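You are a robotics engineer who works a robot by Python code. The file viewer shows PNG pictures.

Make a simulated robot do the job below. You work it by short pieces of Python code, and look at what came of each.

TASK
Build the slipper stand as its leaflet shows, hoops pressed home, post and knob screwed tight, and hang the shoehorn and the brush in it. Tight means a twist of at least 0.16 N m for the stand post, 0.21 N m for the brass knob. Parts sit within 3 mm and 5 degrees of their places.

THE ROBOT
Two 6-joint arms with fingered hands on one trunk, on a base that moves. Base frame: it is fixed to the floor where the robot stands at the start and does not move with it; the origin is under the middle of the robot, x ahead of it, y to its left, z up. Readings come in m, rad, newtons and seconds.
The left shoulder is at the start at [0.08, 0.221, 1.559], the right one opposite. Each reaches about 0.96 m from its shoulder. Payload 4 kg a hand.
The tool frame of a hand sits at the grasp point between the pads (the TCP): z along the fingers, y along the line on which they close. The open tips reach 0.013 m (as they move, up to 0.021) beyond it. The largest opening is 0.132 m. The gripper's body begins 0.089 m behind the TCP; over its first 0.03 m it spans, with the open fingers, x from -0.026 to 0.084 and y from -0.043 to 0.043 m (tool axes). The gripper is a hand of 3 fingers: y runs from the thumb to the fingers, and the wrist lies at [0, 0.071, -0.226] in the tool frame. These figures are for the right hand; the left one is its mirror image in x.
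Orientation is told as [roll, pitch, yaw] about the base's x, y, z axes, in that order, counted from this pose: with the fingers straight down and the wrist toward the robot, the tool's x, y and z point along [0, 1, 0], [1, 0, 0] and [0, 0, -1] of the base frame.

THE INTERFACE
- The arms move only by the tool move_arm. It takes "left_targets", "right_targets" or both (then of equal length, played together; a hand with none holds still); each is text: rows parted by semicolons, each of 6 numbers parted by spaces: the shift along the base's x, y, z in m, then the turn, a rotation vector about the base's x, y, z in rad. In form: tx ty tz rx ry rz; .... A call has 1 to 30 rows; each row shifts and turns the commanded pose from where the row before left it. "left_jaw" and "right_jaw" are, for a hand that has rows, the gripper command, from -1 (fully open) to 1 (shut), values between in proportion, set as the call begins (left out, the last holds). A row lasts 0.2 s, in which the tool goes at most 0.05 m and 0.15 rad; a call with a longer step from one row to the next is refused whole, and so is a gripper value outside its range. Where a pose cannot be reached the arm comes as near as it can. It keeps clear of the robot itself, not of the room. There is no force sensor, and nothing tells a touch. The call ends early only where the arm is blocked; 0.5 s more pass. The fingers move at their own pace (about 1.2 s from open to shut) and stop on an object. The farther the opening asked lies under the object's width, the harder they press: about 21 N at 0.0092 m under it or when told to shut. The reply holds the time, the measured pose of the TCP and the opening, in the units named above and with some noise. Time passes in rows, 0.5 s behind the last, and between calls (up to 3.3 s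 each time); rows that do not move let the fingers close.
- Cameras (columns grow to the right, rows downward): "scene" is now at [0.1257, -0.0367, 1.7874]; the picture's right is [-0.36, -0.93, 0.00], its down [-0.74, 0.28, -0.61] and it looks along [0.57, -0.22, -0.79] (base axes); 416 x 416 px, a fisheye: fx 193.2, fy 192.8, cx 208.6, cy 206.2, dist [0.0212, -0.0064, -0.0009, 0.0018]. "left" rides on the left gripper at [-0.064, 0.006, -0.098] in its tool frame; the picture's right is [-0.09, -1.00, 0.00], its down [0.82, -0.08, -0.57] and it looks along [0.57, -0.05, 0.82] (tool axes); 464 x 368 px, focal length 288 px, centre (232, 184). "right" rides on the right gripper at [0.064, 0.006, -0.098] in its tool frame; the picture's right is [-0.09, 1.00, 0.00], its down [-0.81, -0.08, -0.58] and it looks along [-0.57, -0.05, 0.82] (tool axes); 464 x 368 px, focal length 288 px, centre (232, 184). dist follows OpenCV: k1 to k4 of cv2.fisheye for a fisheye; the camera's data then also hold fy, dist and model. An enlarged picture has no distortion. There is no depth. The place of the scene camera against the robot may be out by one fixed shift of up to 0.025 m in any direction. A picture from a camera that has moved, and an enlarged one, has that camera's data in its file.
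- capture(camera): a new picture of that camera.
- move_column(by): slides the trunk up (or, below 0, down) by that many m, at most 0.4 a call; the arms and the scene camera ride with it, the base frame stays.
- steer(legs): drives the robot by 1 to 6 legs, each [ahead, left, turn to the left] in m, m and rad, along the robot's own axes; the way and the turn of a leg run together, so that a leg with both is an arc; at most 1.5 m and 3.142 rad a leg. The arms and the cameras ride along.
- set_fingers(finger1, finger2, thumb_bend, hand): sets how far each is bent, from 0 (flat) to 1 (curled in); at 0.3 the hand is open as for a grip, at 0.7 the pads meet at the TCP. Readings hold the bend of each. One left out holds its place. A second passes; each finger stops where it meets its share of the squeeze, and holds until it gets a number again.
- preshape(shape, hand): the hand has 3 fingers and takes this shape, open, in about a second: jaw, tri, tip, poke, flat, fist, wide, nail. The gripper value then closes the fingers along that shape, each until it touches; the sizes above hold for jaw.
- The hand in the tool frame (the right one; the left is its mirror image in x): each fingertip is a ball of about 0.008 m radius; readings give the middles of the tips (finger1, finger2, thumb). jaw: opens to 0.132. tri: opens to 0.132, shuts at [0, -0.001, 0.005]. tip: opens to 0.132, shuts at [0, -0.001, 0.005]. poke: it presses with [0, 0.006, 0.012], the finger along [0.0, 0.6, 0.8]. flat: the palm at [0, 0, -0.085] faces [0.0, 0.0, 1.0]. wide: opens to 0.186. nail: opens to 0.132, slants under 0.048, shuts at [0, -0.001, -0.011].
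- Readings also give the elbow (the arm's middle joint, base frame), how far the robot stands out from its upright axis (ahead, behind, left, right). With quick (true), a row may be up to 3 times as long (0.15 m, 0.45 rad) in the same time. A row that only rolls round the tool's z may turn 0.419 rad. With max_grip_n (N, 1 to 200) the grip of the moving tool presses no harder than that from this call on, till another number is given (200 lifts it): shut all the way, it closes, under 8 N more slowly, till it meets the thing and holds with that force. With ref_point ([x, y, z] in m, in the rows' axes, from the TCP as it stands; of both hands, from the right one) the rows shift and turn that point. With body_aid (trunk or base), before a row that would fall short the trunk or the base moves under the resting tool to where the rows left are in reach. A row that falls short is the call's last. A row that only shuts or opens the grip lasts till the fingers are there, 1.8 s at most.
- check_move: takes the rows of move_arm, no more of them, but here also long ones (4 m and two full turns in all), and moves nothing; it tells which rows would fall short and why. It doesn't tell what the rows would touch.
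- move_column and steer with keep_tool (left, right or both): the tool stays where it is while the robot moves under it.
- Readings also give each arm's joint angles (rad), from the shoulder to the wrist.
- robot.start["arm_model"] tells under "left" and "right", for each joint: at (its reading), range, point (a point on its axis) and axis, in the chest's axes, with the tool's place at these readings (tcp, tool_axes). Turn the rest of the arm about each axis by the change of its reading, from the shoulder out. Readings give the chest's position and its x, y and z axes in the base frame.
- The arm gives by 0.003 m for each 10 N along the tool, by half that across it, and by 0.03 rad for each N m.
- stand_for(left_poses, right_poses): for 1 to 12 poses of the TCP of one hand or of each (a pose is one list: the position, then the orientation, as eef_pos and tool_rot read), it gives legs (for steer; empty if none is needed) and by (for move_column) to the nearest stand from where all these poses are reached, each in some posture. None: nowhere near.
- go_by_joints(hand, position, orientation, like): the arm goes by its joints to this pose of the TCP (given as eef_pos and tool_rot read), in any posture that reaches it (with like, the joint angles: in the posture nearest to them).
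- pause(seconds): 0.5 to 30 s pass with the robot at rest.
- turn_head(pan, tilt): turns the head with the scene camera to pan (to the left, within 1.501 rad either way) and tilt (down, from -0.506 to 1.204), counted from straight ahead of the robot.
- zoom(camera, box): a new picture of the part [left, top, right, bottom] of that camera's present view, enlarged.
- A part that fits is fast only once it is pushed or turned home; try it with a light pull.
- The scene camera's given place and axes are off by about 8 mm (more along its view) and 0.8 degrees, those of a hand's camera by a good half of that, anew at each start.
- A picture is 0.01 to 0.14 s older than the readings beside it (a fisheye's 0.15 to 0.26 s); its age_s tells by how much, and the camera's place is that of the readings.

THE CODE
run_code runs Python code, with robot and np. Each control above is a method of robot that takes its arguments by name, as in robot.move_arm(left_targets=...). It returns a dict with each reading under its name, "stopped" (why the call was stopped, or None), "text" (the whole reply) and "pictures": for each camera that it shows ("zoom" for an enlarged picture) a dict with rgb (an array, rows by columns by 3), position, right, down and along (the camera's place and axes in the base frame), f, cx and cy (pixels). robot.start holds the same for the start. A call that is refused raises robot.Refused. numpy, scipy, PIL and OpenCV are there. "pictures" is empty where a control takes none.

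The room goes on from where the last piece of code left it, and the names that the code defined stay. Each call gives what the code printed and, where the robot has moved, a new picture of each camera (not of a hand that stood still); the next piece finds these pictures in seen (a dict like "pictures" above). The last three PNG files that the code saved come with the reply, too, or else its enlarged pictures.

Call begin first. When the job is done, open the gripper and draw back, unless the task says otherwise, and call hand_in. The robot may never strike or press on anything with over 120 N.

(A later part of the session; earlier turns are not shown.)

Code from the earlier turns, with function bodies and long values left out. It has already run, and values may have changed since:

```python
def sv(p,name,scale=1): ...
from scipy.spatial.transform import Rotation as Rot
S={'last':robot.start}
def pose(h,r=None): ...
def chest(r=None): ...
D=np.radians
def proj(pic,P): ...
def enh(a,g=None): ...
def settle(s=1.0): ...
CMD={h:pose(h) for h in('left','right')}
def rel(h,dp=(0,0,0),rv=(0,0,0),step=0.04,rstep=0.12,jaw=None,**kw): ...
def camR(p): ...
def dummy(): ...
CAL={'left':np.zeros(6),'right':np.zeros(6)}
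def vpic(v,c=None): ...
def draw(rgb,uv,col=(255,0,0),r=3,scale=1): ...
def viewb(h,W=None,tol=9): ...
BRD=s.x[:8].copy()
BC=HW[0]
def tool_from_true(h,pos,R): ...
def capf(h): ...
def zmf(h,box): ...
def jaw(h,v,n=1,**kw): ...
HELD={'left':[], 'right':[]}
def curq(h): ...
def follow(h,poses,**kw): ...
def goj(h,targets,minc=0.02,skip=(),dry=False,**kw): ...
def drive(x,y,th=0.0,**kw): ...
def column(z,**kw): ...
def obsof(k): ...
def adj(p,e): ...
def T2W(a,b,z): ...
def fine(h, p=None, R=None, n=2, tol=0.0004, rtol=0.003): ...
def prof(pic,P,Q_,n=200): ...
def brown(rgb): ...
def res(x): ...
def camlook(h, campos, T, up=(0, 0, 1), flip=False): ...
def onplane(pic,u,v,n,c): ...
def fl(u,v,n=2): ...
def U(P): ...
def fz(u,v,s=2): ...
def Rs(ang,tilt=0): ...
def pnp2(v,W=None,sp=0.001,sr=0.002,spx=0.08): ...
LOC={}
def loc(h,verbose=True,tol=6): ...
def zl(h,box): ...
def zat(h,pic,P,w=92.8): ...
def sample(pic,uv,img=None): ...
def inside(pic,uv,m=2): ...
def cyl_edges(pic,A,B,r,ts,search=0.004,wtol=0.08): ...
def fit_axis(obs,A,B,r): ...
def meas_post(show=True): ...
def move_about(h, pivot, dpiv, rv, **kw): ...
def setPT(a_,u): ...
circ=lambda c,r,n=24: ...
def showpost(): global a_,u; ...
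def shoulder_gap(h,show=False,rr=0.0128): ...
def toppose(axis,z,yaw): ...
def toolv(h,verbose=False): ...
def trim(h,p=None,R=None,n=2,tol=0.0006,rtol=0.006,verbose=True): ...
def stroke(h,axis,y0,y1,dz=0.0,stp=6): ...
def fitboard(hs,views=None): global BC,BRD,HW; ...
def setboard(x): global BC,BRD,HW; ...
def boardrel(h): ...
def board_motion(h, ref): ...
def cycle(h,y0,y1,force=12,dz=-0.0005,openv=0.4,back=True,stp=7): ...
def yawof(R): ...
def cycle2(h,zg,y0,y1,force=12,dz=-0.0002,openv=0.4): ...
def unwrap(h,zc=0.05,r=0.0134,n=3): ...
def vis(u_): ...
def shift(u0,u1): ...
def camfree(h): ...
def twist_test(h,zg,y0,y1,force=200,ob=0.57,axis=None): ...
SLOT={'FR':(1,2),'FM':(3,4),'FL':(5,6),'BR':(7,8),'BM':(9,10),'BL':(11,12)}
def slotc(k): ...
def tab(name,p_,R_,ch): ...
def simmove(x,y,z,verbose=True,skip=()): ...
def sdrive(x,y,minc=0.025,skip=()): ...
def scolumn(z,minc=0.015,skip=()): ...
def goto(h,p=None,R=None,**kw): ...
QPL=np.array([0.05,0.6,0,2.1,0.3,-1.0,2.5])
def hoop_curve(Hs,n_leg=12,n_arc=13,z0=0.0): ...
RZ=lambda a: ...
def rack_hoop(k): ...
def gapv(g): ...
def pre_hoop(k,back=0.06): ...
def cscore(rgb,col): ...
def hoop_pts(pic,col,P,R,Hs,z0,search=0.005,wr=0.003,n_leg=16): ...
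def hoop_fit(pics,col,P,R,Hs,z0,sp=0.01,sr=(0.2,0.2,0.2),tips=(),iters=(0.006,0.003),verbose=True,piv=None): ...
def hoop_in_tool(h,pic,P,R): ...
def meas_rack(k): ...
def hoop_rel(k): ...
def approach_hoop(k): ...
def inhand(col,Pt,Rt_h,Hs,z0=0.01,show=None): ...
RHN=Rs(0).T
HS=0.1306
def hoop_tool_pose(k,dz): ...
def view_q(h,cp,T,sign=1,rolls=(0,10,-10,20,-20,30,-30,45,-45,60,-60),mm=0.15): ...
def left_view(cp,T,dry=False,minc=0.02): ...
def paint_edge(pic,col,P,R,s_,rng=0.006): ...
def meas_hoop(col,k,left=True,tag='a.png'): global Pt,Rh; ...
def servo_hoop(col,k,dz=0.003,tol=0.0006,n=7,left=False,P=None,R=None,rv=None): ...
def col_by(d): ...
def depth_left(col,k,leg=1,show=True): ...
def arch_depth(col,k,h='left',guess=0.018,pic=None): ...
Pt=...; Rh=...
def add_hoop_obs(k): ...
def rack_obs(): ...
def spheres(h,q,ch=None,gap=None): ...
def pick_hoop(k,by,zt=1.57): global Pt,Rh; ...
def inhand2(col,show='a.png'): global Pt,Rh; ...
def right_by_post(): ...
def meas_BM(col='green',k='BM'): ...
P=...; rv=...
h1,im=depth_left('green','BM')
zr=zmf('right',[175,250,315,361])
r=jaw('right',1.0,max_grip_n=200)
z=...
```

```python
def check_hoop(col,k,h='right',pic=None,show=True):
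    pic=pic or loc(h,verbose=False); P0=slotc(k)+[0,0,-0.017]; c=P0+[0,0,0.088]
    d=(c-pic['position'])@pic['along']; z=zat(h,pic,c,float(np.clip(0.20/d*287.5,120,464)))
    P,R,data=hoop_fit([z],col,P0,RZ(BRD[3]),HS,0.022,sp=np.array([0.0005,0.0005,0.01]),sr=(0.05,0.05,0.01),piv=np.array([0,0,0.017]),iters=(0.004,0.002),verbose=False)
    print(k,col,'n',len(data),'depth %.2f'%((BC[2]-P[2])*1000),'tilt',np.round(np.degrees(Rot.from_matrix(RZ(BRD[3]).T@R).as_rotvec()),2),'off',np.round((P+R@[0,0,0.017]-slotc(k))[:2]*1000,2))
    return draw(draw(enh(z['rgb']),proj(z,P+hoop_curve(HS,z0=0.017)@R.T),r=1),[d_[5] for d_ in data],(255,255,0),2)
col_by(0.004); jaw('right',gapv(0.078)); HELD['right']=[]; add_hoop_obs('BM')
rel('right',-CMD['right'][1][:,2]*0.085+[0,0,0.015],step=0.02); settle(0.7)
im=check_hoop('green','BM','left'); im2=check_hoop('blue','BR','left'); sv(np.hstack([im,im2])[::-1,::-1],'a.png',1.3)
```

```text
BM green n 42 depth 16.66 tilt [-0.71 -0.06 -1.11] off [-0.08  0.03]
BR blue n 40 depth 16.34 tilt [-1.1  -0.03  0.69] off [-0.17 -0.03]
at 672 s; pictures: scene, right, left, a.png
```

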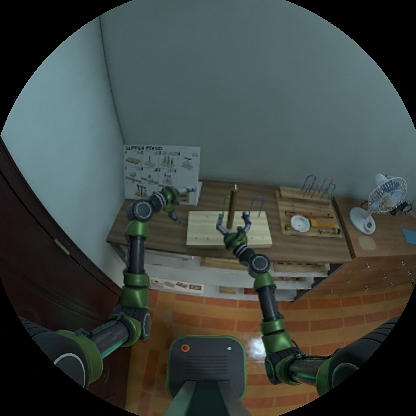

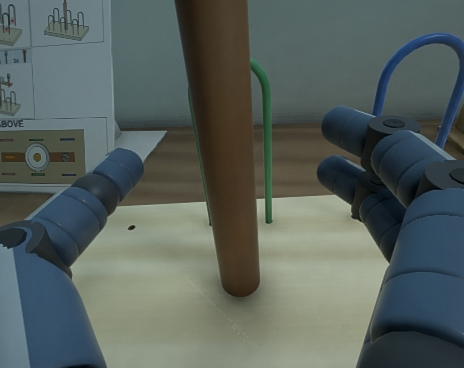

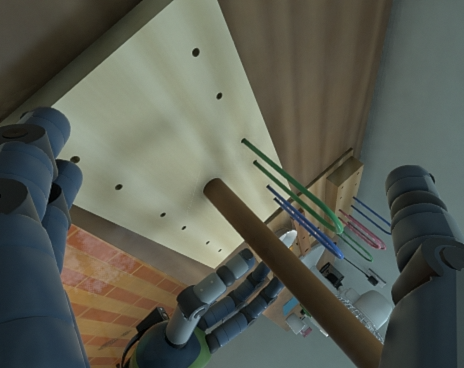

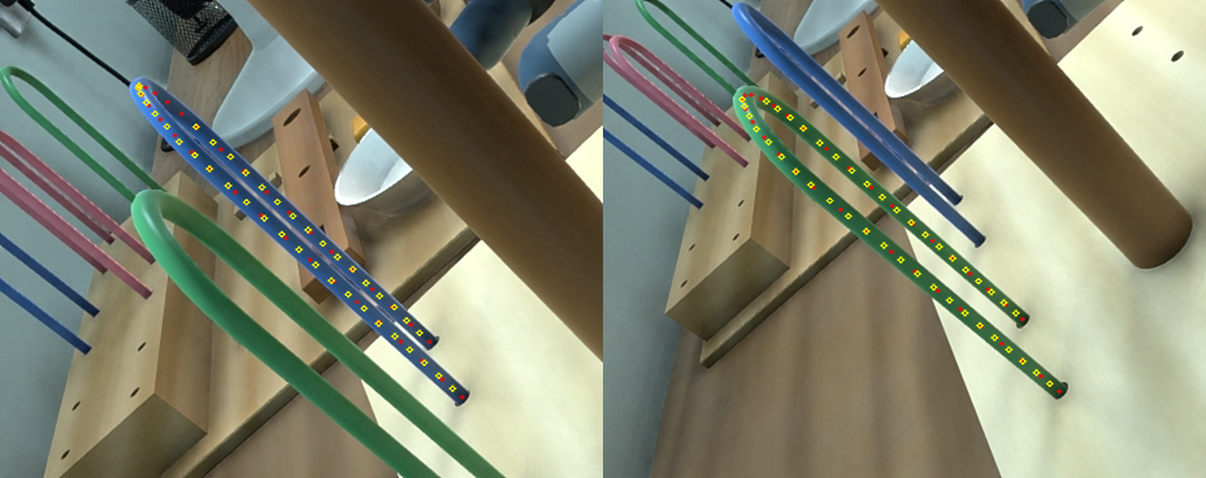

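```python
rel('right',[-0.03,0,0],step=0.02)
ok=scolumn(1.5) and goj('left',[S['qa'],QPL])
print(ok and pick_hoop('pinkF',-0.2,zt=1.5))
```

```text
sim {'r:post': 0.039, 'l:leaf': 0.091, 'r:table': 0.099, 'l:board': 0.1}
left 16 rows {'arm': 0.136, 'leaf': 0.149, 'post': 0.168, 'lwall': 0.196} [ 0.05  0.6   2.1   0.3  -1.    2.5 ]
sim {'r:post': 0.039, 'r:hoopBM': 0.159, 'r:hoopBR': 0.167, 'l:lwall': 0.189}
sim {'r:post': 0.019, 'l:wall': 0.135, 'r:hoopBR': 0.14, 'r:hoopBM': 0.155}
NOT DRIVEN
False
at 681 s; pictures: scene, right, left
```

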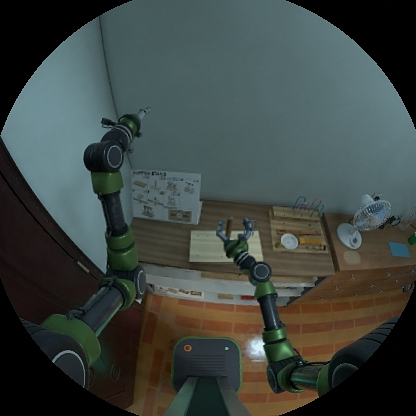

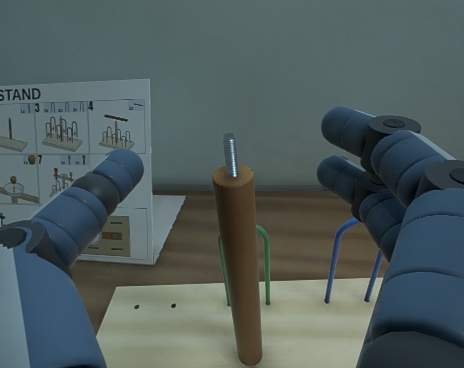

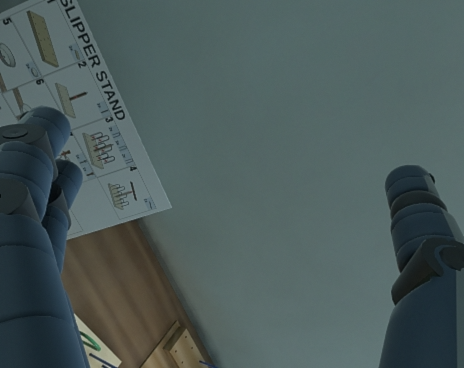

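```python
print(pick_hoop('pinkF',-0.2,zt=1.58))
```

```text
sim {'r:post': 0.043, 'r:hoopBM': 0.172, 'r:hoopBR': 0.178, 'l:lwall': 0.189}
sim {'r:post': 0.087, 'l:wall': 0.134, 'r:fan': 0.155, 'l:lwall': 0.204}
right 5 rows {'fan': 0.122, 'rkpinkF': 0.146, 'rkgreenF': 0.15, 'wall': 0.164} [-0.05  0.03  1.41  1.78 -0.56 -0.25]
sim {'r:tray': 0.03, 'r:rkpinkF': 0.05, 'r:rkgreenF': 0.064, 'r:table': 0.069}
 hoop n 44 med res 0.06 mm bad 2 wire 5.62 sd [0.3 0.1 0.1 0.8 5.3 9.2]
 U [ 0.8612 -0.2764  0.8424] rot [-0.11  0.16 -6.19]
 in tool [-1.1  1.1 64.5]
 hoop n 38 med res 0.02 mm bad 0 wire 5.55 sd [0.2 0.1 0.1 0.8 3.7 9.1]
 U [ 0.8616 -0.2766  0.8419] rot [-0.13 -0.09 -6.34]
 in tool [ 0.6 -0.2 20.4]
 hoop n 37 med res 0.02 mm bad 0 wire 5.55 sd [0.2 0.1 0.1 0.8 3.4 8.8]
 U [ 0.862  -0.2778  0.8417] rot [-0.09 -0.05 -6.16]
 in tool [-0.8  0.4  5.9]
 hoop n 37 med res 0.02 mm bad 0 wire 5.55 sd [0.2 0.1 0.1 0.8 3.4 8.8]
 U [ 0.8628 -0.2778  0.8419] rot [-0.1  -0.01 -6.2 ]
 in tool [ 0.1 -0.3  4.8]
gap 0.052
 hoop n 45 med res 0.06 mm bad 1 wire 5.55 sd [ 0.2  0.1  0.1  1.   3.9 14.8]
 grasp pt in tool [0.5 1.5 5. ] rot vs nominal deg [ 0.68  0.21 -0.7 ]
 hoop n 45 med res 0.06 mm bad 2 wire 5.55 sd [ 0.2  0.1  0.1  0.8  3.2 13. ]
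 grasp pt in tool [0.4 1.5 4.7] rot vs nominal deg [ 0.62  0.18 -2.29]
True
at 700 s; pictures: scene, right, left, a.png
```

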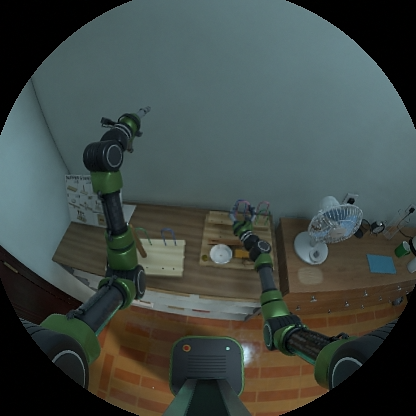

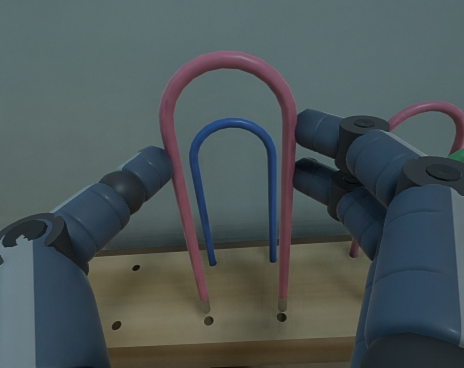

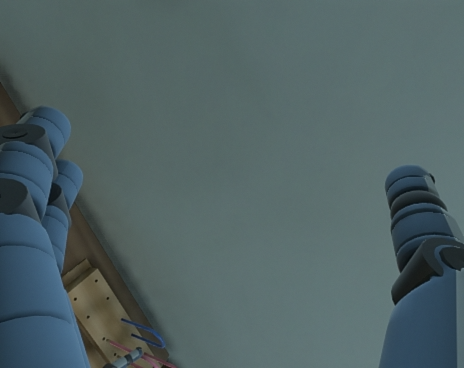

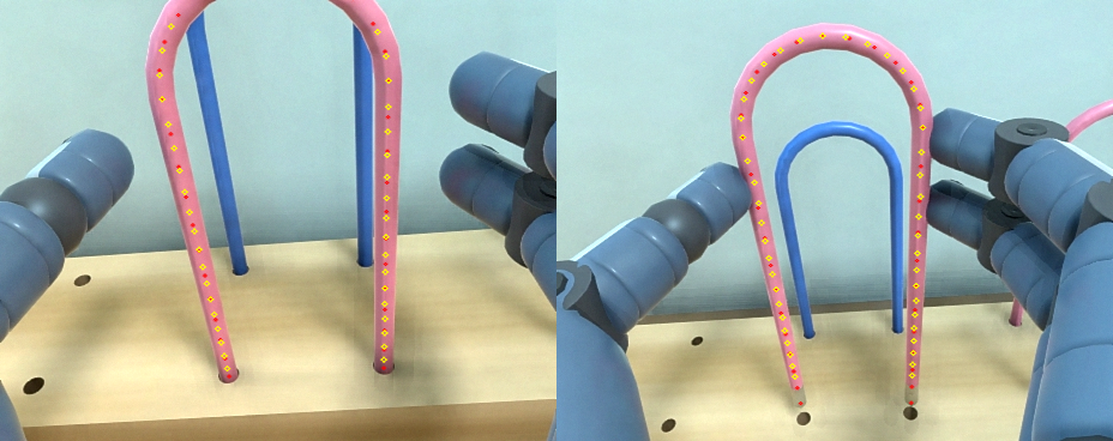

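```python
def carry(col,k,bx,by,up=0.055,zf=1.40):
    ok=scolumn(1.582,minc=0.002)
    if not ok: return False
    if up: rel('right',[0,0,up],step=0.03)
    if not sdrive(bx,by,minc=0.02): return False
    inhand2(col)
    pf,Rf=hoop_tool_pose(k,0.03); zc=pose('right')[0][2]
    if not goj('right',[(np.array([pf[0],pf[1],zc]),Rf)],minc=0.015): return False
    zmid=chest()[0][2]-(zc-pf[2])
    if zmid<zf:   # lower partly by the arm, so that the trunk ends at zf
        if not goj('right',[(np.array([pf[0],pf[1],zc-(zf-zmid)]),Rf)],minc=0.012): return False
        zmid=zf
    return scolumn(zmid,minc=0.008)
def servo_hoop(col,k,dz=0.015,tol=0.0006,n=8):
    for i in range(n):
        P,R,rv=meas_hoop(col,k,left=False)
        d=slotc(k)+[0,0,dz]-P
        emax=np.linalg.norm(d[:2])+abs(rv[2])*0.025
        if emax<tol+0.00005*i and -0.006<d[2]<0.002 and np.linalg.norm(rv[:2])<0.02: return True,P,R
        if i==n-1: break
        move_about('right',P,d,rv if np.linalg.norm(rv)>0.008 else np.zeros(3),step=0.008); settle(0.7)
    return False,P,R
if carry('pink','BL',-0.04,0.22,zf=1.42):
    loc('right',tol=12); ok,P,R=servo_hoop('pink','BL'); print(ok)
```

```text
sim {'r:rack': 0.026, 'r:tray': 0.029, 'r:rkgreenF': 0.036, 'r:rkblueB': 0.037}
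sim {'r:post': 0.036, 'r:hoopBR': 0.096, 'r:hoopBM': 0.097, 'r:wall': 0.111}
 hoop n 57 med res 0.08 mm bad 3 wire 5.62 sd [0.2 0.1 0.1 0.7 2.7 6.8]
 tips 2 grasp pt in tool [0.4 1.5 5. ] rot [ 0.55  0.3  -1.36]
right 6 rows {'post': 0.032, 'leaf': 0.088, 'hoopBM': 0.092, 'hoopBR': 0.115} [-0.33  0.18  1.39  1.57 -0.4  -0.01]
right 4 rows {'post': 0.056, 'hoopBM': 0.083, 'leaf': 0.093, 'board': 0.189} [-0.33  0.21  1.22  1.89 -0.43 -0.36]
sim {'r:board': 0.029, 'r:hoopBM': 0.046, 'r:post': 0.053, 'r:table': 0.06}
right holes 2 corr [-1.2  1.8 -1.1 -0.2  1.2  5. ] rms 0.04
 hoop n 57 med res 0.04 mm bad 2 wire 5.40 sd [0.2 0.  0.1 0.6 2.5 5.4]
 tips-holes mm [[-2.52, 3.71, 29.2], [-2.47, 3.7, 29.19]] rot needed deg [ 0.02 -0.23  0.06] tips used 2 in tool [0.3 1.4 5.1]
 hoop n 57 med res 0.07 mm bad 1 wire 5.40 sd [0.2 0.1 0.1 0.6 2.6 5.6]
 tips-holes mm [[-0.45, -0.42, 14.76], [-0.11, -0.42, 14.72]] rot needed deg [ 0.05 -0.13  0.39] tips used 2 in tool [0.3 1.4 5.1]
 hoop n 57 med res 0.06 mm bad 1 wire 5.40 sd [0.2 0.  0.1 0.6 2.  3.8]
 tips-holes mm [[0.77, 0.52, 15.28], [1.23, 0.52, 15.29]] rot needed deg [-0.01 -0.09  0.53] tips used 2 in tool [0.4 1.4 5. ]
 hoop n 57 med res 0.05 mm bad 1 wire 5.40 sd [0.2 0.  0.1 0.6 2.5 5.2]
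 tips-holes mm [[-0.04, 0.06, 15.06], [-0.19, 0.05, 15.03]] rot needed deg [ 0.04 -0.23 -0.17] tips used 2 in tool [0.4 1.4 5. ]
True
at 718 s; pictures: scene, right, left, a.png
```

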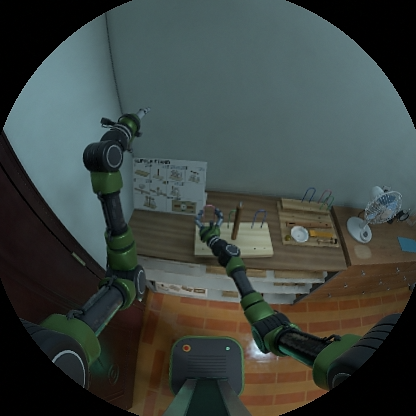

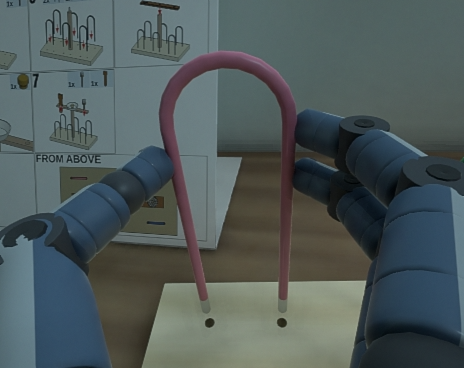

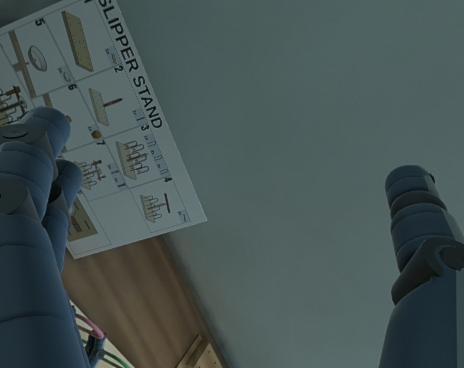

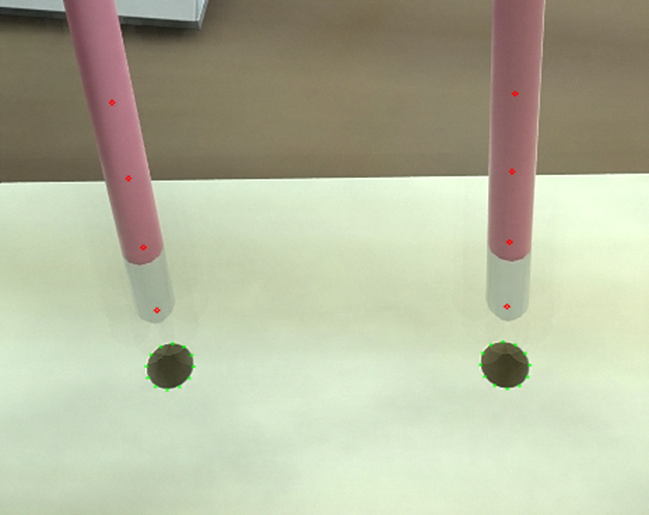

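```python
def insert_hoop(col,k,P):
    global Pt,Rh
    h0=P[2]-BC[2]; z0=pose('right')[0][2]; g0=Pt+Rh@[0,0,0.115]; R0h=Rh.copy()
    col_by(-(h0+0.004)); ims=[enh(zmf('right',[175,250,315,361])['rgb'])]
    Pt,Rh,_,_,_,_=inhand(col,Pt,Rh,HS,0.025); g=Pt+Rh@[0,0,0.115]; moved=z0-pose('right')[0][2]
    print('lowered %.1f of %.1f'%(moved*1000,(h0+0.004)*1000))
    if np.linalg.norm(g-g0)>0.0008 or moved<h0+0.004-0.0025:
        sv(ims[0],'a.png',1.5); print('NOT ENTERED?'); return False
    col_by(-0.008); jaw('right',1.0,max_grip_n=200); ims.append(enh(zmf('right',[175,250,315,361])['rgb']))
    for d in(0.004,0.003,0.003):
        col_by(-d); print(' tcp below start %.1f'%((z0-pose('right')[0][2]-h0)*1000))
    Pt,Rh,_,_,_,_=inhand(col,Pt,Rh,HS,0.03)
    col_by(0.004); jaw('right',gapv(0.078)); HELD['right']=[]; add_hoop_obs(k)
    rel('right',-CMD['right'][1][:,2]*0.055+[0,0,0.02],step=0.02); settle(0.7)
    ims.append(check_hoop(col,k)); sv(np.hstack(ims),'a.png'); return True
print(insert_hoop('pink','BL',P))
```

```text
hoop n 45 med res 0.07 mm bad 2 wire 5.40 sd [ 0.2  0.1  0.1  0.8  3.2 12.9]
 grasp pt in tool [0.3 1.5 5.4] rot vs nominal deg [ 0.49  0.33 -1.44]
lowered 18.6 of 19.0
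 tcp below start 15.6
 tcp below start 18.5
 tcp below start 18.6
 hoop n 45 med res 0.07 mm bad 1 wire 5.33 sd [ 0.3  0.1  0.1  0.9  3.5 13.1]
 grasp pt in tool [0.9 1.2 5.5] rot vs nominal deg [ 0.45  0.8  -2.75]
BL pink n 45 depth 16.73 tilt [-0.1  -0.02 -0.71] off [ 0.78 -2.74]
True
at 731 s; pictures: scene, right, left, a.png
```

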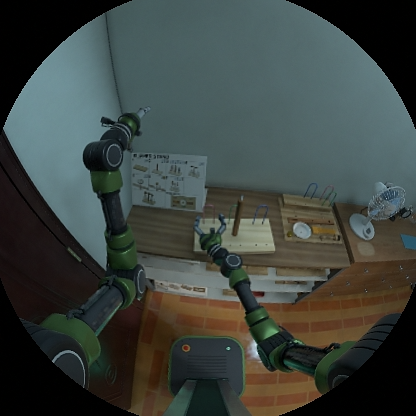

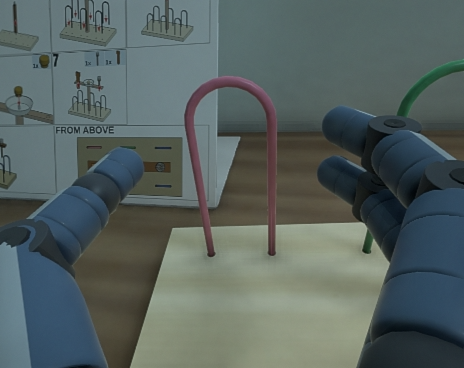

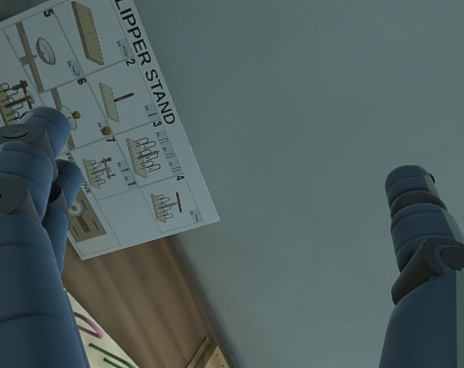

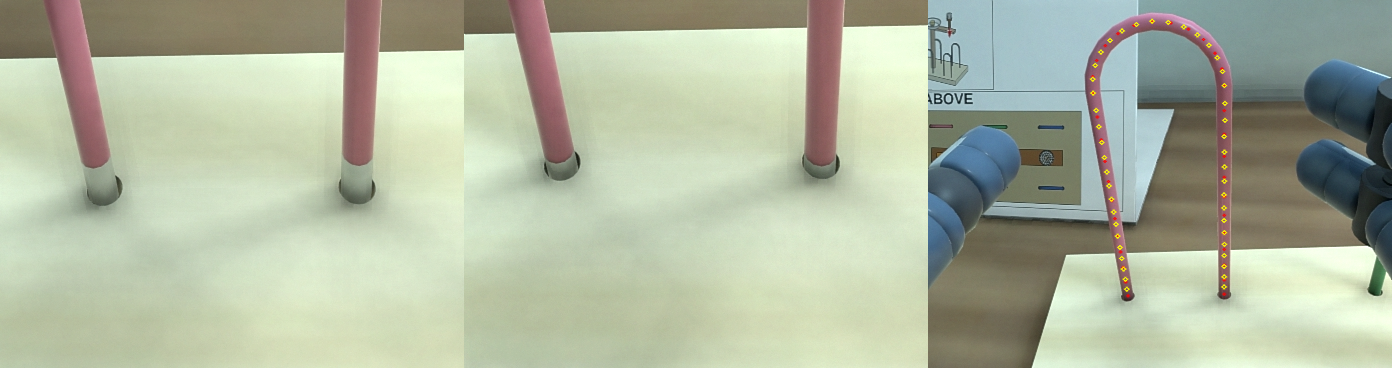

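```python
rel('right',[0,0,0.06],step=0.03)
ok=pick_hoop('blueB',-0.2,zt=1.582)
if ok and carry('blue','FR',-0.04,0.03,up=0.0,zf=1.42):
    loc('right',tol=12); ok,P,R=servo_hoop('blue','FR'); print(ok)
```

```text
sim {'r:post': 0.042, 'r:hoopBL': 0.062, 'r:hoopBM': 0.073, 'r:board': 0.141}
sim {'r:post': 0.076, 'l:wall': 0.135, 'r:leaf': 0.172, 'l:lwall': 0.178}
right 8 rows {'wall': 0.114, 'fan': 0.122, 'rkgreenF': 0.138, 'rkblueB': 0.145} [ 0.04  0.18  1.23  1.8  -0.64 -0.28]
sim {'r:rkgreenF': 0.028, 'r:tray': 0.03, 'r:rkblueB': 0.049, 'r:rkpinkB': 0.059}
 hoop n 45 med res 0.03 mm bad 0 wire 5.40 sd [0.3 0.  0.1 0.7 4.8 8.8]
 U [ 0.9111 -0.2768  0.8424] rot [-0.09  0.21 -6.25]
 in tool [-1.1 -0.2 65.4]
 hoop n 38 med res 0.02 mm bad 0 wire 5.40 sd [0.2 0.  0.1 0.7 3.6 8.6]
 U [ 0.9111 -0.277   0.842 ] rot [-0.17  0.17 -6.21]
 in tool [-0.1  0.1 20. ]
 hoop n 37 med res 0.01 mm bad 0 wire 5.40 sd [0.2 0.1 0.1 0.7 3.3 8.9]
 U [ 0.9123 -0.2767  0.8422] rot [-0.1   0.02 -6.26]
 in tool [ 0.9 -0.4  5.7]
gap 0.0509
 hoop n 45 med res 0.05 mm bad 4 wire 5.33 sd [ 0.2  0.1  0.1  0.9  3.9 14.1]
 grasp pt in tool [1.2 1.3 7.1] rot vs nominal deg [ 0.38  0.91 -0.03]
 hoop n 45 med res 0.05 mm bad 3 wire 5.40 sd [ 0.2  0.1  0.1  0.8  3.2 13.5]
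 grasp pt in tool [1.1 1.3 7. ] rot vs nominal deg [ 0.32  0.48 -0.17]
sim {'r:rkgreenF': 0.019, 'r:rkpinkB': 0.029, 'r:rack': 0.029, 'r:tray': 0.032}
sim {'r:wall': 0.067, 'r:rkpinkB': 0.079, 'r:rkgreenF': 0.087, 'r:hoopBR': 0.118}
 hoop n 57 med res 0.06 mm bad 5 wire 5.48 sd [0.2 0.  0.1 0.6 1.8 3.8]
 tips 2 grasp pt in tool [1.1 1.4 7.2] rot [0.33 0.25 0.13]
right 9 rows {'hoopBR': 0.025, 'post': 0.077, 'hoopBM': 0.111, 'tray': 0.165} [-0.25 -0.19  1.63  1.83 -0.46 -0.3 ]
sim {'r:board': 0.029, 'r:table': 0.06, 'r:post': 0.089, 'r:tray': 0.107}
right holes 3 corr [ 1.4  2.1 -0.2  0.  -0.8  8.6] rms 0.04
 hoop n 57 med res 0.05 mm bad 2 wire 5.25 sd [0.2 0.  0.1 0.6 2.6 6.3]
 tips-holes mm [[0.77, 2.86, 29.81], [0.42, 2.85, 30.09]] rot needed deg [-0.32 -0.63 -0.4 ] tips used 2 in tool [1.  0.7 7.5]
 hoop n 55 med res 0.05 mm bad 2 wire 5.33 sd [0.2 0.  0.1 0.6 2.7 6.3]
 tips-holes mm [[0.31, -1.33, 14.79], [0.62, -1.33, 14.56]] rot needed deg [ 0.26 -0.32  0.35] tips used 2 in tool [1.  0.7 7.6]
 hoop n 57 med res 0.06 mm bad 3 wire 5.25 sd [0.2 0.  0.1 0.6 2.6 6.3]
 tips-holes mm [[0.75, 0.47, 15.54], [0.42, 0.46, 15.44]] rot needed deg [ 0.14 -2.19 -0.38] tips used 2 in tool [1.  0.7 7.6]
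 hoop n 57 med res 0.04 mm bad 3 wire 5.33 sd [0.2 0.  0.1 0.6 2.6 6.2]
 tips-holes mm [[-2.98, -0.6, 17.06], [-3.0, -0.61, 17.24]] rot needed deg [-0.22  2.04 -0.02] tips used 2 in tool [1.  0.7 7.6]
 hoop n 55 med res 0.06 mm bad 3 wire 5.33 sd [0.2 0.  0.1 0.6 2.6 6.2]
 tips-holes mm [[0.24, 1.52, 14.6], [0.11, 1.51, 14.74]] rot needed deg [-0.17  0.03 -0.15] tips used 2 in tool [1.  0.9 7.5]
 hoop n 55 med res 0.05 mm bad 2 wire 5.33 sd [0.2 0.  0.1 0.5 2.5 6.2]
 tips-holes mm [[-1.3, -0.74, 15.15], [-1.61, -0.75, 15.3]] rot needed deg [-0.18 -0.01 -0.36] tips used 2 in tool [1.  0.9 7.5]
 hoop n 55 med res 0.06 mm bad 4 wire 5.33 sd [0.2 0.  0.1 0.6 2.6 6.4]
 tips-holes mm [[0.78, 0.73, 15.36], [0.77, 0.73, 15.49]] rot needed deg [-0.15  0.15 -0.  ] tips used 2 in tool [1.  0.9 7.5]
 hoop n 54 med res 0.05 mm bad 2 wire 5.29 sd [0.2 0.  0.1 0.5 2.6 6.1]
 tips-holes mm [[-0.52, -0.13, 14.85], [-0.8, -0.14, 14.95]] rot needed deg [-0.12  0.09 -0.32] tips used 2 in tool [1.  0.9 7.5]
True
at 773 s; pictures: scene, right, left, a.png
```

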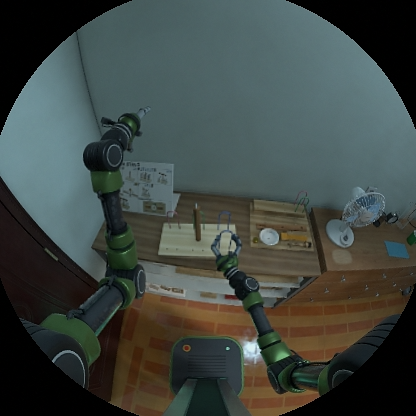

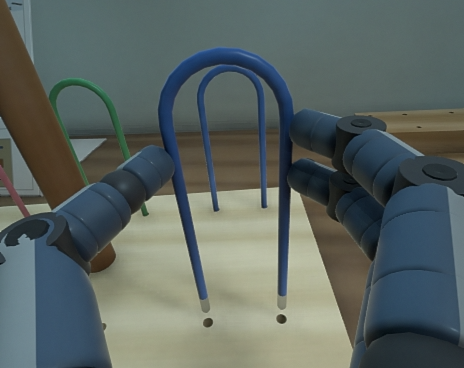

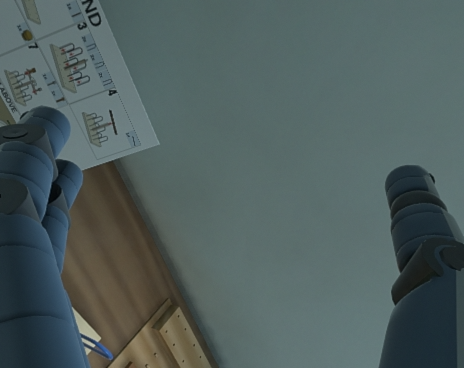

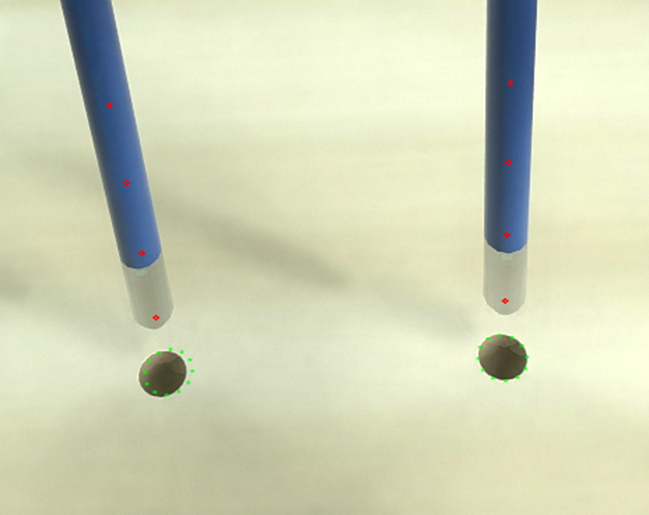

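```python
OCC={0,7,8,9,10,11,12}
_viewb=viewb
def viewb(h,W=None,tol=9):
    v=_viewb(h,W,tol); v['obs']={j:o for j,o in v['obs'].items() if j not in OCC}; return v
print(list(_viewb('right',tol=6)['obs']))
def loc(h,verbose=True,tol=7):
    v=viewb(h,tol=tol); e,rms=pnp2(v,sp=0.0015,sr=np.array([0.002,0.002,0.006])); LOC[h]=e
    if verbose or rms>0.15: print(h,'holes',list(v['obs']),'corr',np.round(e*1000,1),'rms %.2f'%rms)
    p=vpic(v,CAL[h]); p['rgb']=v['rgb']; return adj(p,e)
loc('right'); ok,P,R=servo_hoop('blue','FR'); print(ok)
```

```text
[1, 2, 3]
right holes [1, 2, 3] corr [-1.8 -0.9  3.2  2.1  0.1 15.6] rms 0.56
right holes [1, 2, 3] corr [-1.8 -0.9  3.2  2.1  0.1 15.6] rms 0.56
 hoop n 54 med res 0.07 mm bad 2 wire 5.25 sd [0.2 0.  0.1 0.6 2.7 6.4]
 tips-holes mm [[-0.39, -0.16, 14.71], [-0.73, -0.17, 14.89]] rot needed deg [-0.21  0.1  -0.4 ] tips used 2 in tool [1.  0.9 7.5]
 hoop n 56 med res 0.06 mm bad 4 wire 5.25 sd [0.2 0.  0.1 0.6 2.6 6.4]
 tips-holes mm [[1.03, -1.4, 12.08], [1.65, -1.4, 11.74]] rot needed deg [ 0.39 -0.    0.72] tips used 2 in tool [1.  0.9 7.5]
right holes [1, 2, 3] corr [-0.1 -0.2  0.6  1.9 -0.1 13.4] rms 0.29
 hoop n 55 med res 0.06 mm bad 2 wire 5.25 sd [0.2 0.  0.1 0.6 2.5 6.2]
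 tips-holes mm [[-0.46, 0.25, 16.23], [-0.77, 0.24, 16.29]] rot needed deg [-0.07 -0.04 -0.35] tips used 2 in tool [1.1 0.9 7.5]
right holes [1, 2, 3] corr [-1.3 -0.6  2.   2.1  0.1 14.6] rms 0.32
 hoop n 55 med res 0.05 mm bad 2 wire 5.33 sd [0.2 0.  0.1 0.6 2.6 6.1]
 tips-holes mm [[0.46, 0.49, 15.68], [0.03, 0.48, 15.76]] rot needed deg [-0.09 -0.05 -0.5 ] tips used 2 in tool [1.1 0.9 7.5]
right holes [1, 2, 3] corr [-0.1 -0.6  2.7  2.  -0.3 13.3] rms 0.46
 hoop n 56 med res 0.06 mm bad 4 wire 5.25 sd [0.2 0.  0.1 0.6 2.7 6.2]
 tips-holes mm [[-1.19, -0.26, 15.83], [-1.36, -0.27, 15.82]] rot needed deg [ 0.02 -0.18 -0.19] tips used 2 in tool [1.  0.9 7.5]
right holes [1, 2, 3] corr [-0.5 -1.1  2.6  1.7 -0.2 14.9] rms 0.53
 hoop n 55 med res 0.07 mm bad 3 wire 5.25 sd [0.2 0.  0.1 0.6 2.7 6.3]
 tips-holes mm [[-0.3, -0.01, 15.29], [-0.56, -0.01, 15.28]] rot needed deg [ 0.02 -0.14 -0.3 ] tips used 2 in tool [1.  0.9 7.5]
True
at 780 s; pictures: scene, a.png
```

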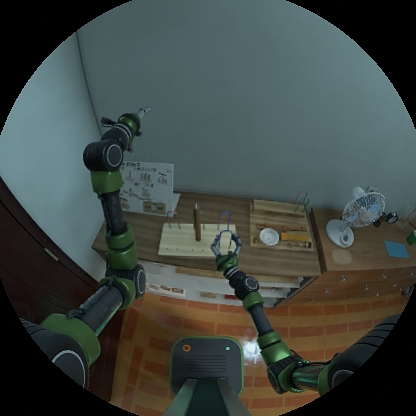

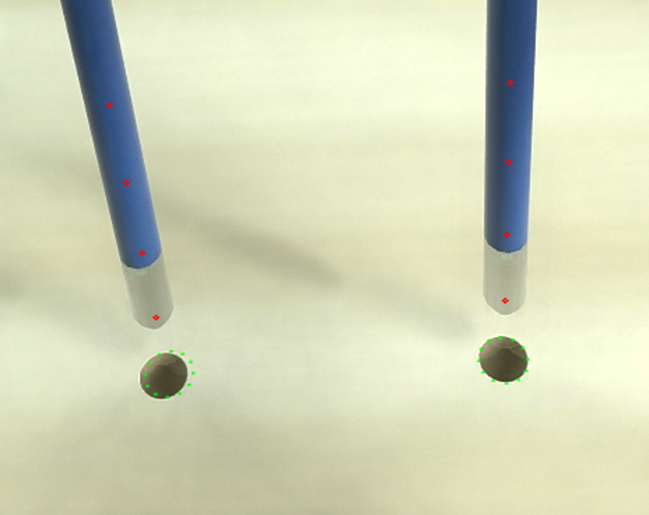

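```python
def only(k):
    global OCC
    OCC=set(range(13))-set(SLOT[k])
only('FR'); loc('right'); ok,P,R=servo_hoop('blue','FR'); print(ok)
```

```text
right holes [1, 2] corr [ 1.5  0.1 -0.6 -0.3 -0.3  5.2] rms 0.01
 hoop n 55 med res 0.05 mm bad 4 wire 5.18 sd [0.2 0.  0.1 0.6 2.7 6.2]
 tips-holes mm [[1.47, -0.22, 12.18], [1.67, -0.23, 12.06]] rot needed deg [ 0.13 -0.14  0.22] tips used 2 in tool [1.  0.9 7.5]
 hoop n 56 med res 0.05 mm bad 3 wire 5.25 sd [0.2 0.  0.1 0.6 2.6 6.3]
 tips-holes mm [[0.32, 1.18, 14.55], [0.59, 1.18, 14.51]] rot needed deg [ 0.05 -0.17  0.3 ] tips used 2 in tool [1.1 0.9 7.5]
 hoop n 57 med res 0.05 mm bad 3 wire 5.33 sd [0.2 0.  0.1 0.6 2.5 6.2]
 tips-holes mm [[0.22, 0.36, 14.86], [0.5, 0.36, 14.72]] rot needed deg [ 0.16 -0.21  0.32] tips used 2 in tool [1.  0.9 7.5]
True
at 782 s; pictures: scene, a.png
```

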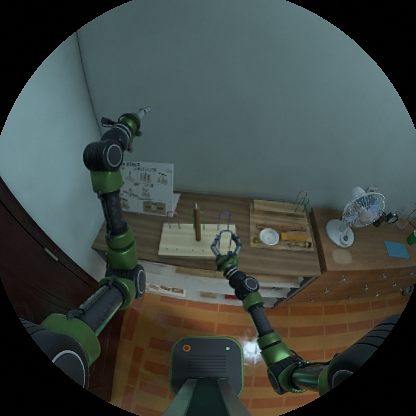

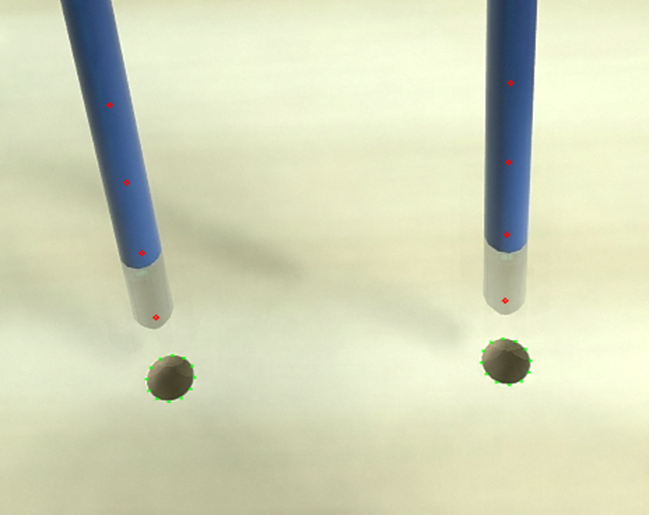

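```python
def insert_hoop(col,k,P):
    global Pt,Rh,OCC
    h0=P[2]-BC[2]; z0=pose('right')[0][2]; g0=Pt+Rh@[0,0,0.115]
    col_by(-(h0+0.004)); ims=[enh(zmf('right',[175,250,315,361])['rgb'])]
    Pt,Rh,_,_,_,_=inhand(col,Pt,Rh,HS,0.025); g=Pt+Rh@[0,0,0.115]; moved=z0-pose('right')[0][2]
    print('lowered %.1f of %.1f'%(moved*1000,(h0+0.004)*1000))
    if np.linalg.norm(g-g0)>0.0009 or moved<h0+0.004-0.0025:
        sv(ims[0],'a.png',1.5); print('NOT ENTERED?'); return False
    col_by(-0.008)
    if abs(g[2]-0.0048)>0.0015:
        col_by(-0.0045); jaw('right',gapv(0.066)); Pt,Rh,_,_,_,_=inhand(col,Pt,Rh,HS,0.03); g=Pt+Rh@[0,0,0.115]
        d=np.array([0,0,g[2]-0.0048]); rel('right',CMD['right'][1]@d); settle(0.5); Pt,Rh,_,_,_,_=inhand(col,Pt-d,Rh,HS,0.03)
        steps=(0.003,0.003)
    else: steps=(0.004,0.003,0.003)
    jaw('right',1.0,max_grip_n=200); ims.append(enh(zmf('right',[175,250,315,361])['rgb']))
    for d in steps:
        col_by(-d); print(' tcp below start %.1f'%((z0-pose('right')[0][2]-h0)*1000))
    Pt,Rh,_,_,_,_=inhand(col,Pt,Rh,HS,0.03)
    col_by(0.004); jaw('right',gapv(0.078)); HELD['right']=[]; add_hoop_obs(k)
    rel('right',-CMD['right'][1][:,2]*0.055+[0,0,0.02],step=0.02); settle(0.7)
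    OCC=set(range(13)); ims.append(check_hoop(col,k)); sv(np.hstack(ims),'a.png'); return True
print(insert_hoop('blue','FR',P))
```

```text
hoop n 45 med res 0.07 mm bad 4 wire 5.10 sd [ 0.3  0.1  0.1  0.9  3.8 17.7]
 grasp pt in tool [1.  0.9 7.6] rot vs nominal deg [0.24 1.48 0.46]
lowered 19.2 of 18.8
 hoop n 45 med res 0.06 mm bad 0 wire 5.10 sd [ 0.2  0.1  0.1  0.7  3.8 18.5]
 grasp pt in tool [-0.7  1.1 13.7] rot vs nominal deg [0.13 5.04 0.75]
 hoop n 45 med res 0.05 mm bad 0 wire 5.10 sd [ 0.2  0.1  0.1  0.8  3.3 15.6]
 grasp pt in tool [-1.   1.5  4.1] rot vs nominal deg [ 0.19  4.6  -0.53]
 tcp below start 16.7
 tcp below start 17.8
 hoop n 44 med res 0.07 mm bad 0 wire 5.10 sd [ 0.2  0.1  0.1  1.5  3.1 12.1]
 grasp pt in tool [  1.9   5.3 -15.1] rot vs nominal deg [ 1.73 -3.1   0.26]
FR blue n 45 depth 17.32 tilt [-0.29 -3.45 -0.04] off [-2.   -1.57]
True
at 797 s; pictures: scene, right, left, a.png
```

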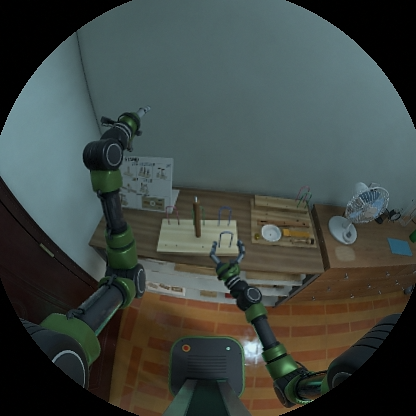

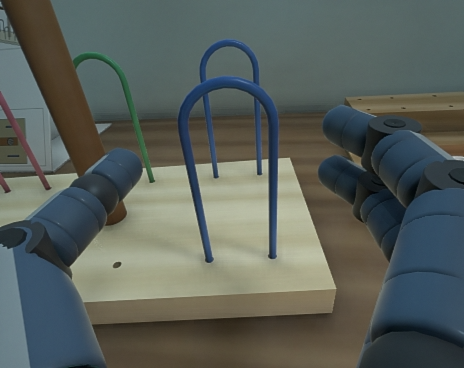

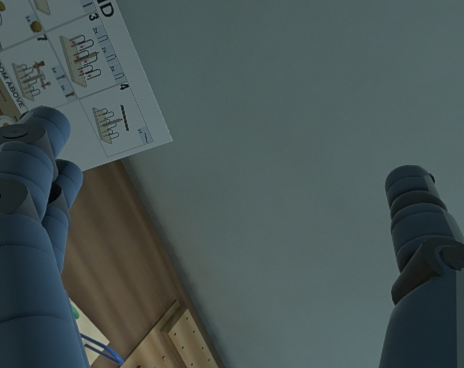

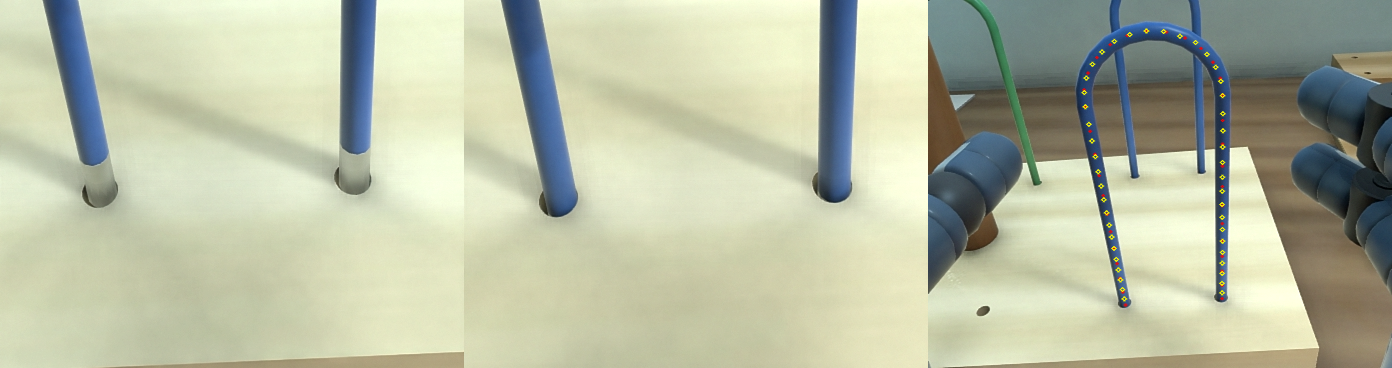

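```python
def hoop_world(col,P,R,z0=0.025):
    p=capf('right'); pt,Rt_=tool_from_true('right',p['position'],camR(p)); z=zmf('right',[40,20,420,336])
    P,R,data=hoop_fit([z],col,P,R,HS,z0,sr=(0.05,0.1,0.01),iters=(0.008,0.004,0.003),verbose=False)
    return P,R,pt,Rt_
def regrip(col,k,P,R):
    global Pt,Rh
    for i in range(5):
        P,R,pt,Rt_=hoop_world(col,P,R); g=Rt_.T@(P+R@[0,0,0.115]-pt); Rd=R@RHN.T
        rv=Rot.from_matrix(Rd@Rt_.T).as_rotvec(); print(' g',np.round(g*1000,1),'rv',np.round(np.degrees(rv),1))
        if abs(g[2]-0.0048)<0.0007 and abs(g[1]-0.001)<0.0013 and abs(g[0])<0.003: break
        tgt=P+R@[0,0,0.115]-Rd@np.array([0,0.001,0.0048+(0.012 if g[2]>0.03 else 0)])
        rel('right',tgt-pt,rv if np.linalg.norm(rv)>0.015 else np.zeros(3),step=0.012); settle(0.7)
    jaw('right',1.0,max_grip_n=10); P,R,pt,Rt_=hoop_world(col,P,R); Pt,Rh=Rt_.T@(P-pt),Rt_.T@R
    print(' gripped',np.round((Pt+Rh@[0,0,0.115])*1000,1),'tilt',np.round(np.degrees(Rot.from_matrix(R).as_rotvec()),2)); return P,R
Rl_=Rot.from_rotvec([0,D(-3.45),0]).as_matrix()
P,R=regrip('blue','FR',slotc('FR')+[-0.001,-0.0015,-0.017],Rl_)
rv=Rot.from_matrix(R.T).as_rotvec(); rv[2]=0
move_about('right',P+R@[0,0,0.009],[0,0,0],rv,rstep=0.02); settle(0.7)
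P,R,pt,Rt_=hoop_world('blue',P,np.eye(3)); Pt,Rh=Rt_.T@(P-pt),Rt_.T@R
print(np.round((Pt+Rh@[0,0,0.115])*1000,1),'tilt',np.round(np.degrees(Rot.from_matrix(R).as_rotvec()),2),P-slotc('FR')); dummy()
```

```text
g [-17.6  -0.2  44.5] rv [ 0.1 -2.5  0.5]
 g [-0.5  2.5 17.6] rv [ 0.1 -0.1 -0.1]
 g [-0.2  0.8  5.5] rv [ 0.1 -0.1 -0.3]
 gripped [-0.1  1.6  6. ] tilt [ 0.02 -3.34  0.29]
[-0.3  1.3  6.1] tilt [0.03 0.29 0.09] [-0.0014 -0.0023 -0.0174]
at 804 s; pictures: scene, right, none.png
```

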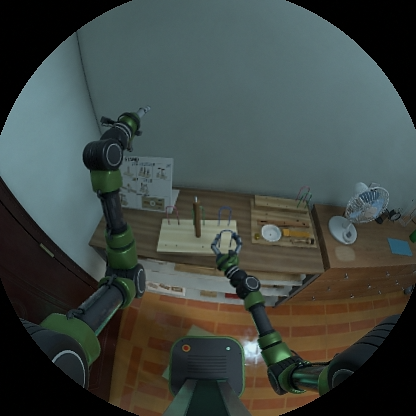

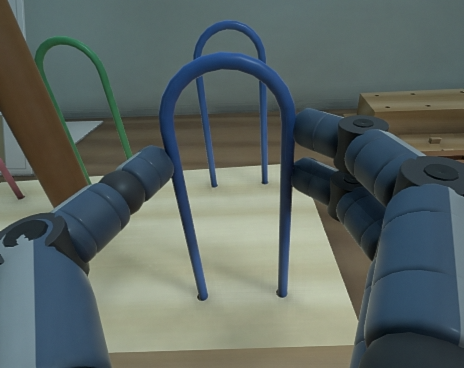

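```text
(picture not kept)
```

```python
OCC={0,1,2,7,8,9,10,11,12}
ok=left_view(np.array([0.50,0.36,1.04]),slotc('FR')+[-0.02,0.08,0.06]); 
if not ok:
    q=view_q('left',np.array([0.50,0.36,1.04]),slotc('FR')+[0,0.08,0.06],sign=-1); print(q)
settle(1.0); pL=loc('left'); im=check_hoop('blue','FR','left'); sv(np.hstack([enh(pL['rgb']),im])[::-1,::-1],'a.png',1.4)
```

```text
left 19 rows {'hoopBL': 0.105, 'post': 0.124, 'board': 0.129, 'table': 0.137} [ 0.31 -0.03  2.05  0.9  -1.1   2.68]
left holes [3, 4, 5] corr [-1.4 -0.3  0.3 -0.6  0.4  7.8] rms 0.03
FR blue n 38 depth 16.31 tilt [-0.64 -0.2  -0.83] off [0.15 0.05]
at 809 s; pictures: scene, left, a.png
```

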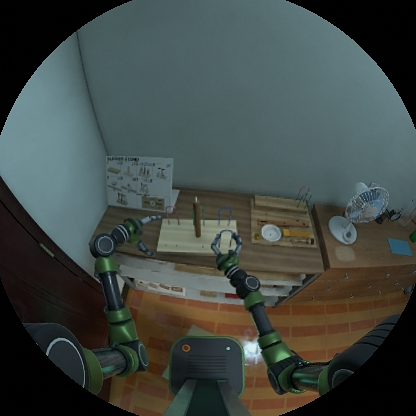

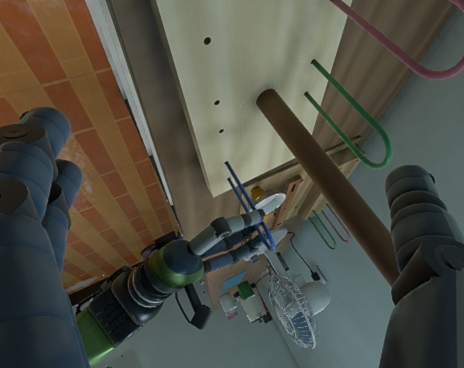

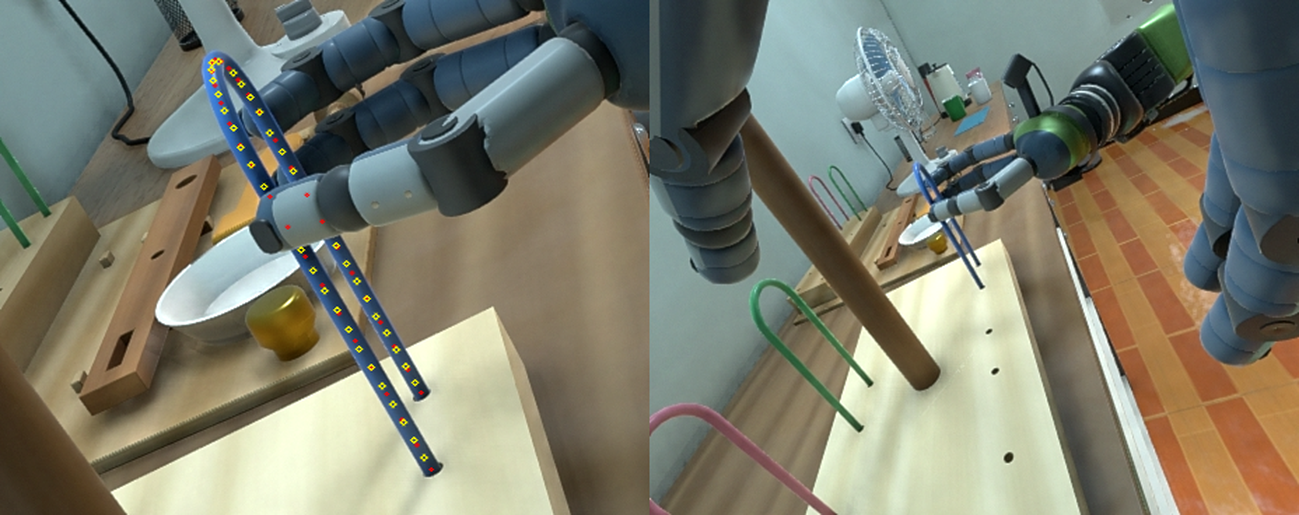

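```python
jaw('right',1.0,max_grip_n=200); check_hoop('blue','FR','left'); z0=pose('right')[0][2]
for i in range(3):
    col_by(-0.002); im=check_hoop('blue','FR','left'); print('  tcp',round((pose('right')[0][2]-z0)*1000,1))
    Pt,Rh,_,_,_,_=inhand('blue',Pt,Rh,HS,0.03)
    if abs((Pt+Rh@[0,0,0.115])[2]-0.005)>0.004: break
dummy()
```

```text
FR blue n 38 depth 16.10 tilt [-1.21 -0.22 -1.19] off [-0.01  0.03]
FR blue n 38 depth 17.31 tilt [ 0.68  0.71 -1.11] off [0.11 0.05]
  tcp -0.6
 hoop n 44 med res 0.06 mm bad 2 wire 5.10 sd [ 0.3  0.1  0.1  0.9  3.7 14.8]
 grasp pt in tool [0.1 1.4 6.1] rot vs nominal deg [ 0.23  1.31 -1.32]
FR blue n 37 depth 16.90 tilt [ 0.11  0.03 -1.1 ] off [0.09 0.05]
  tcp -0.6
 hoop n 43 med res 0.04 mm bad 2 wire 5.10 sd [ 0.3  0.1  0.1  1.   3.6 13.6]
 grasp pt in tool [0.5 1.4 6. ] rot vs nominal deg [ 0.27  0.9  -1.08]
FR blue n 37 depth 16.40 tilt [-0.36  0.11 -1.06] off [0.12 0.06]
  tcp -1.1
 hoop n 44 med res 0.06 mm bad 1 wire 5.10 sd [ 0.3  0.1  0.1  1.   3.9 14.5]
 grasp pt in tool [0.8 1.4 6.1] rot vs nominal deg [ 0.26  1.14 -1.09]
at 813 s; pictures: scene, left, none.png
```

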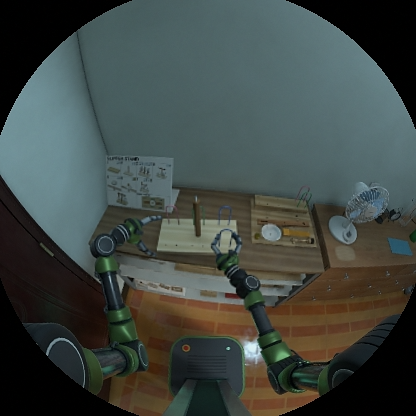

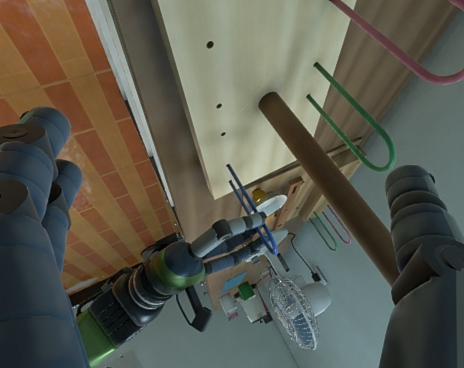

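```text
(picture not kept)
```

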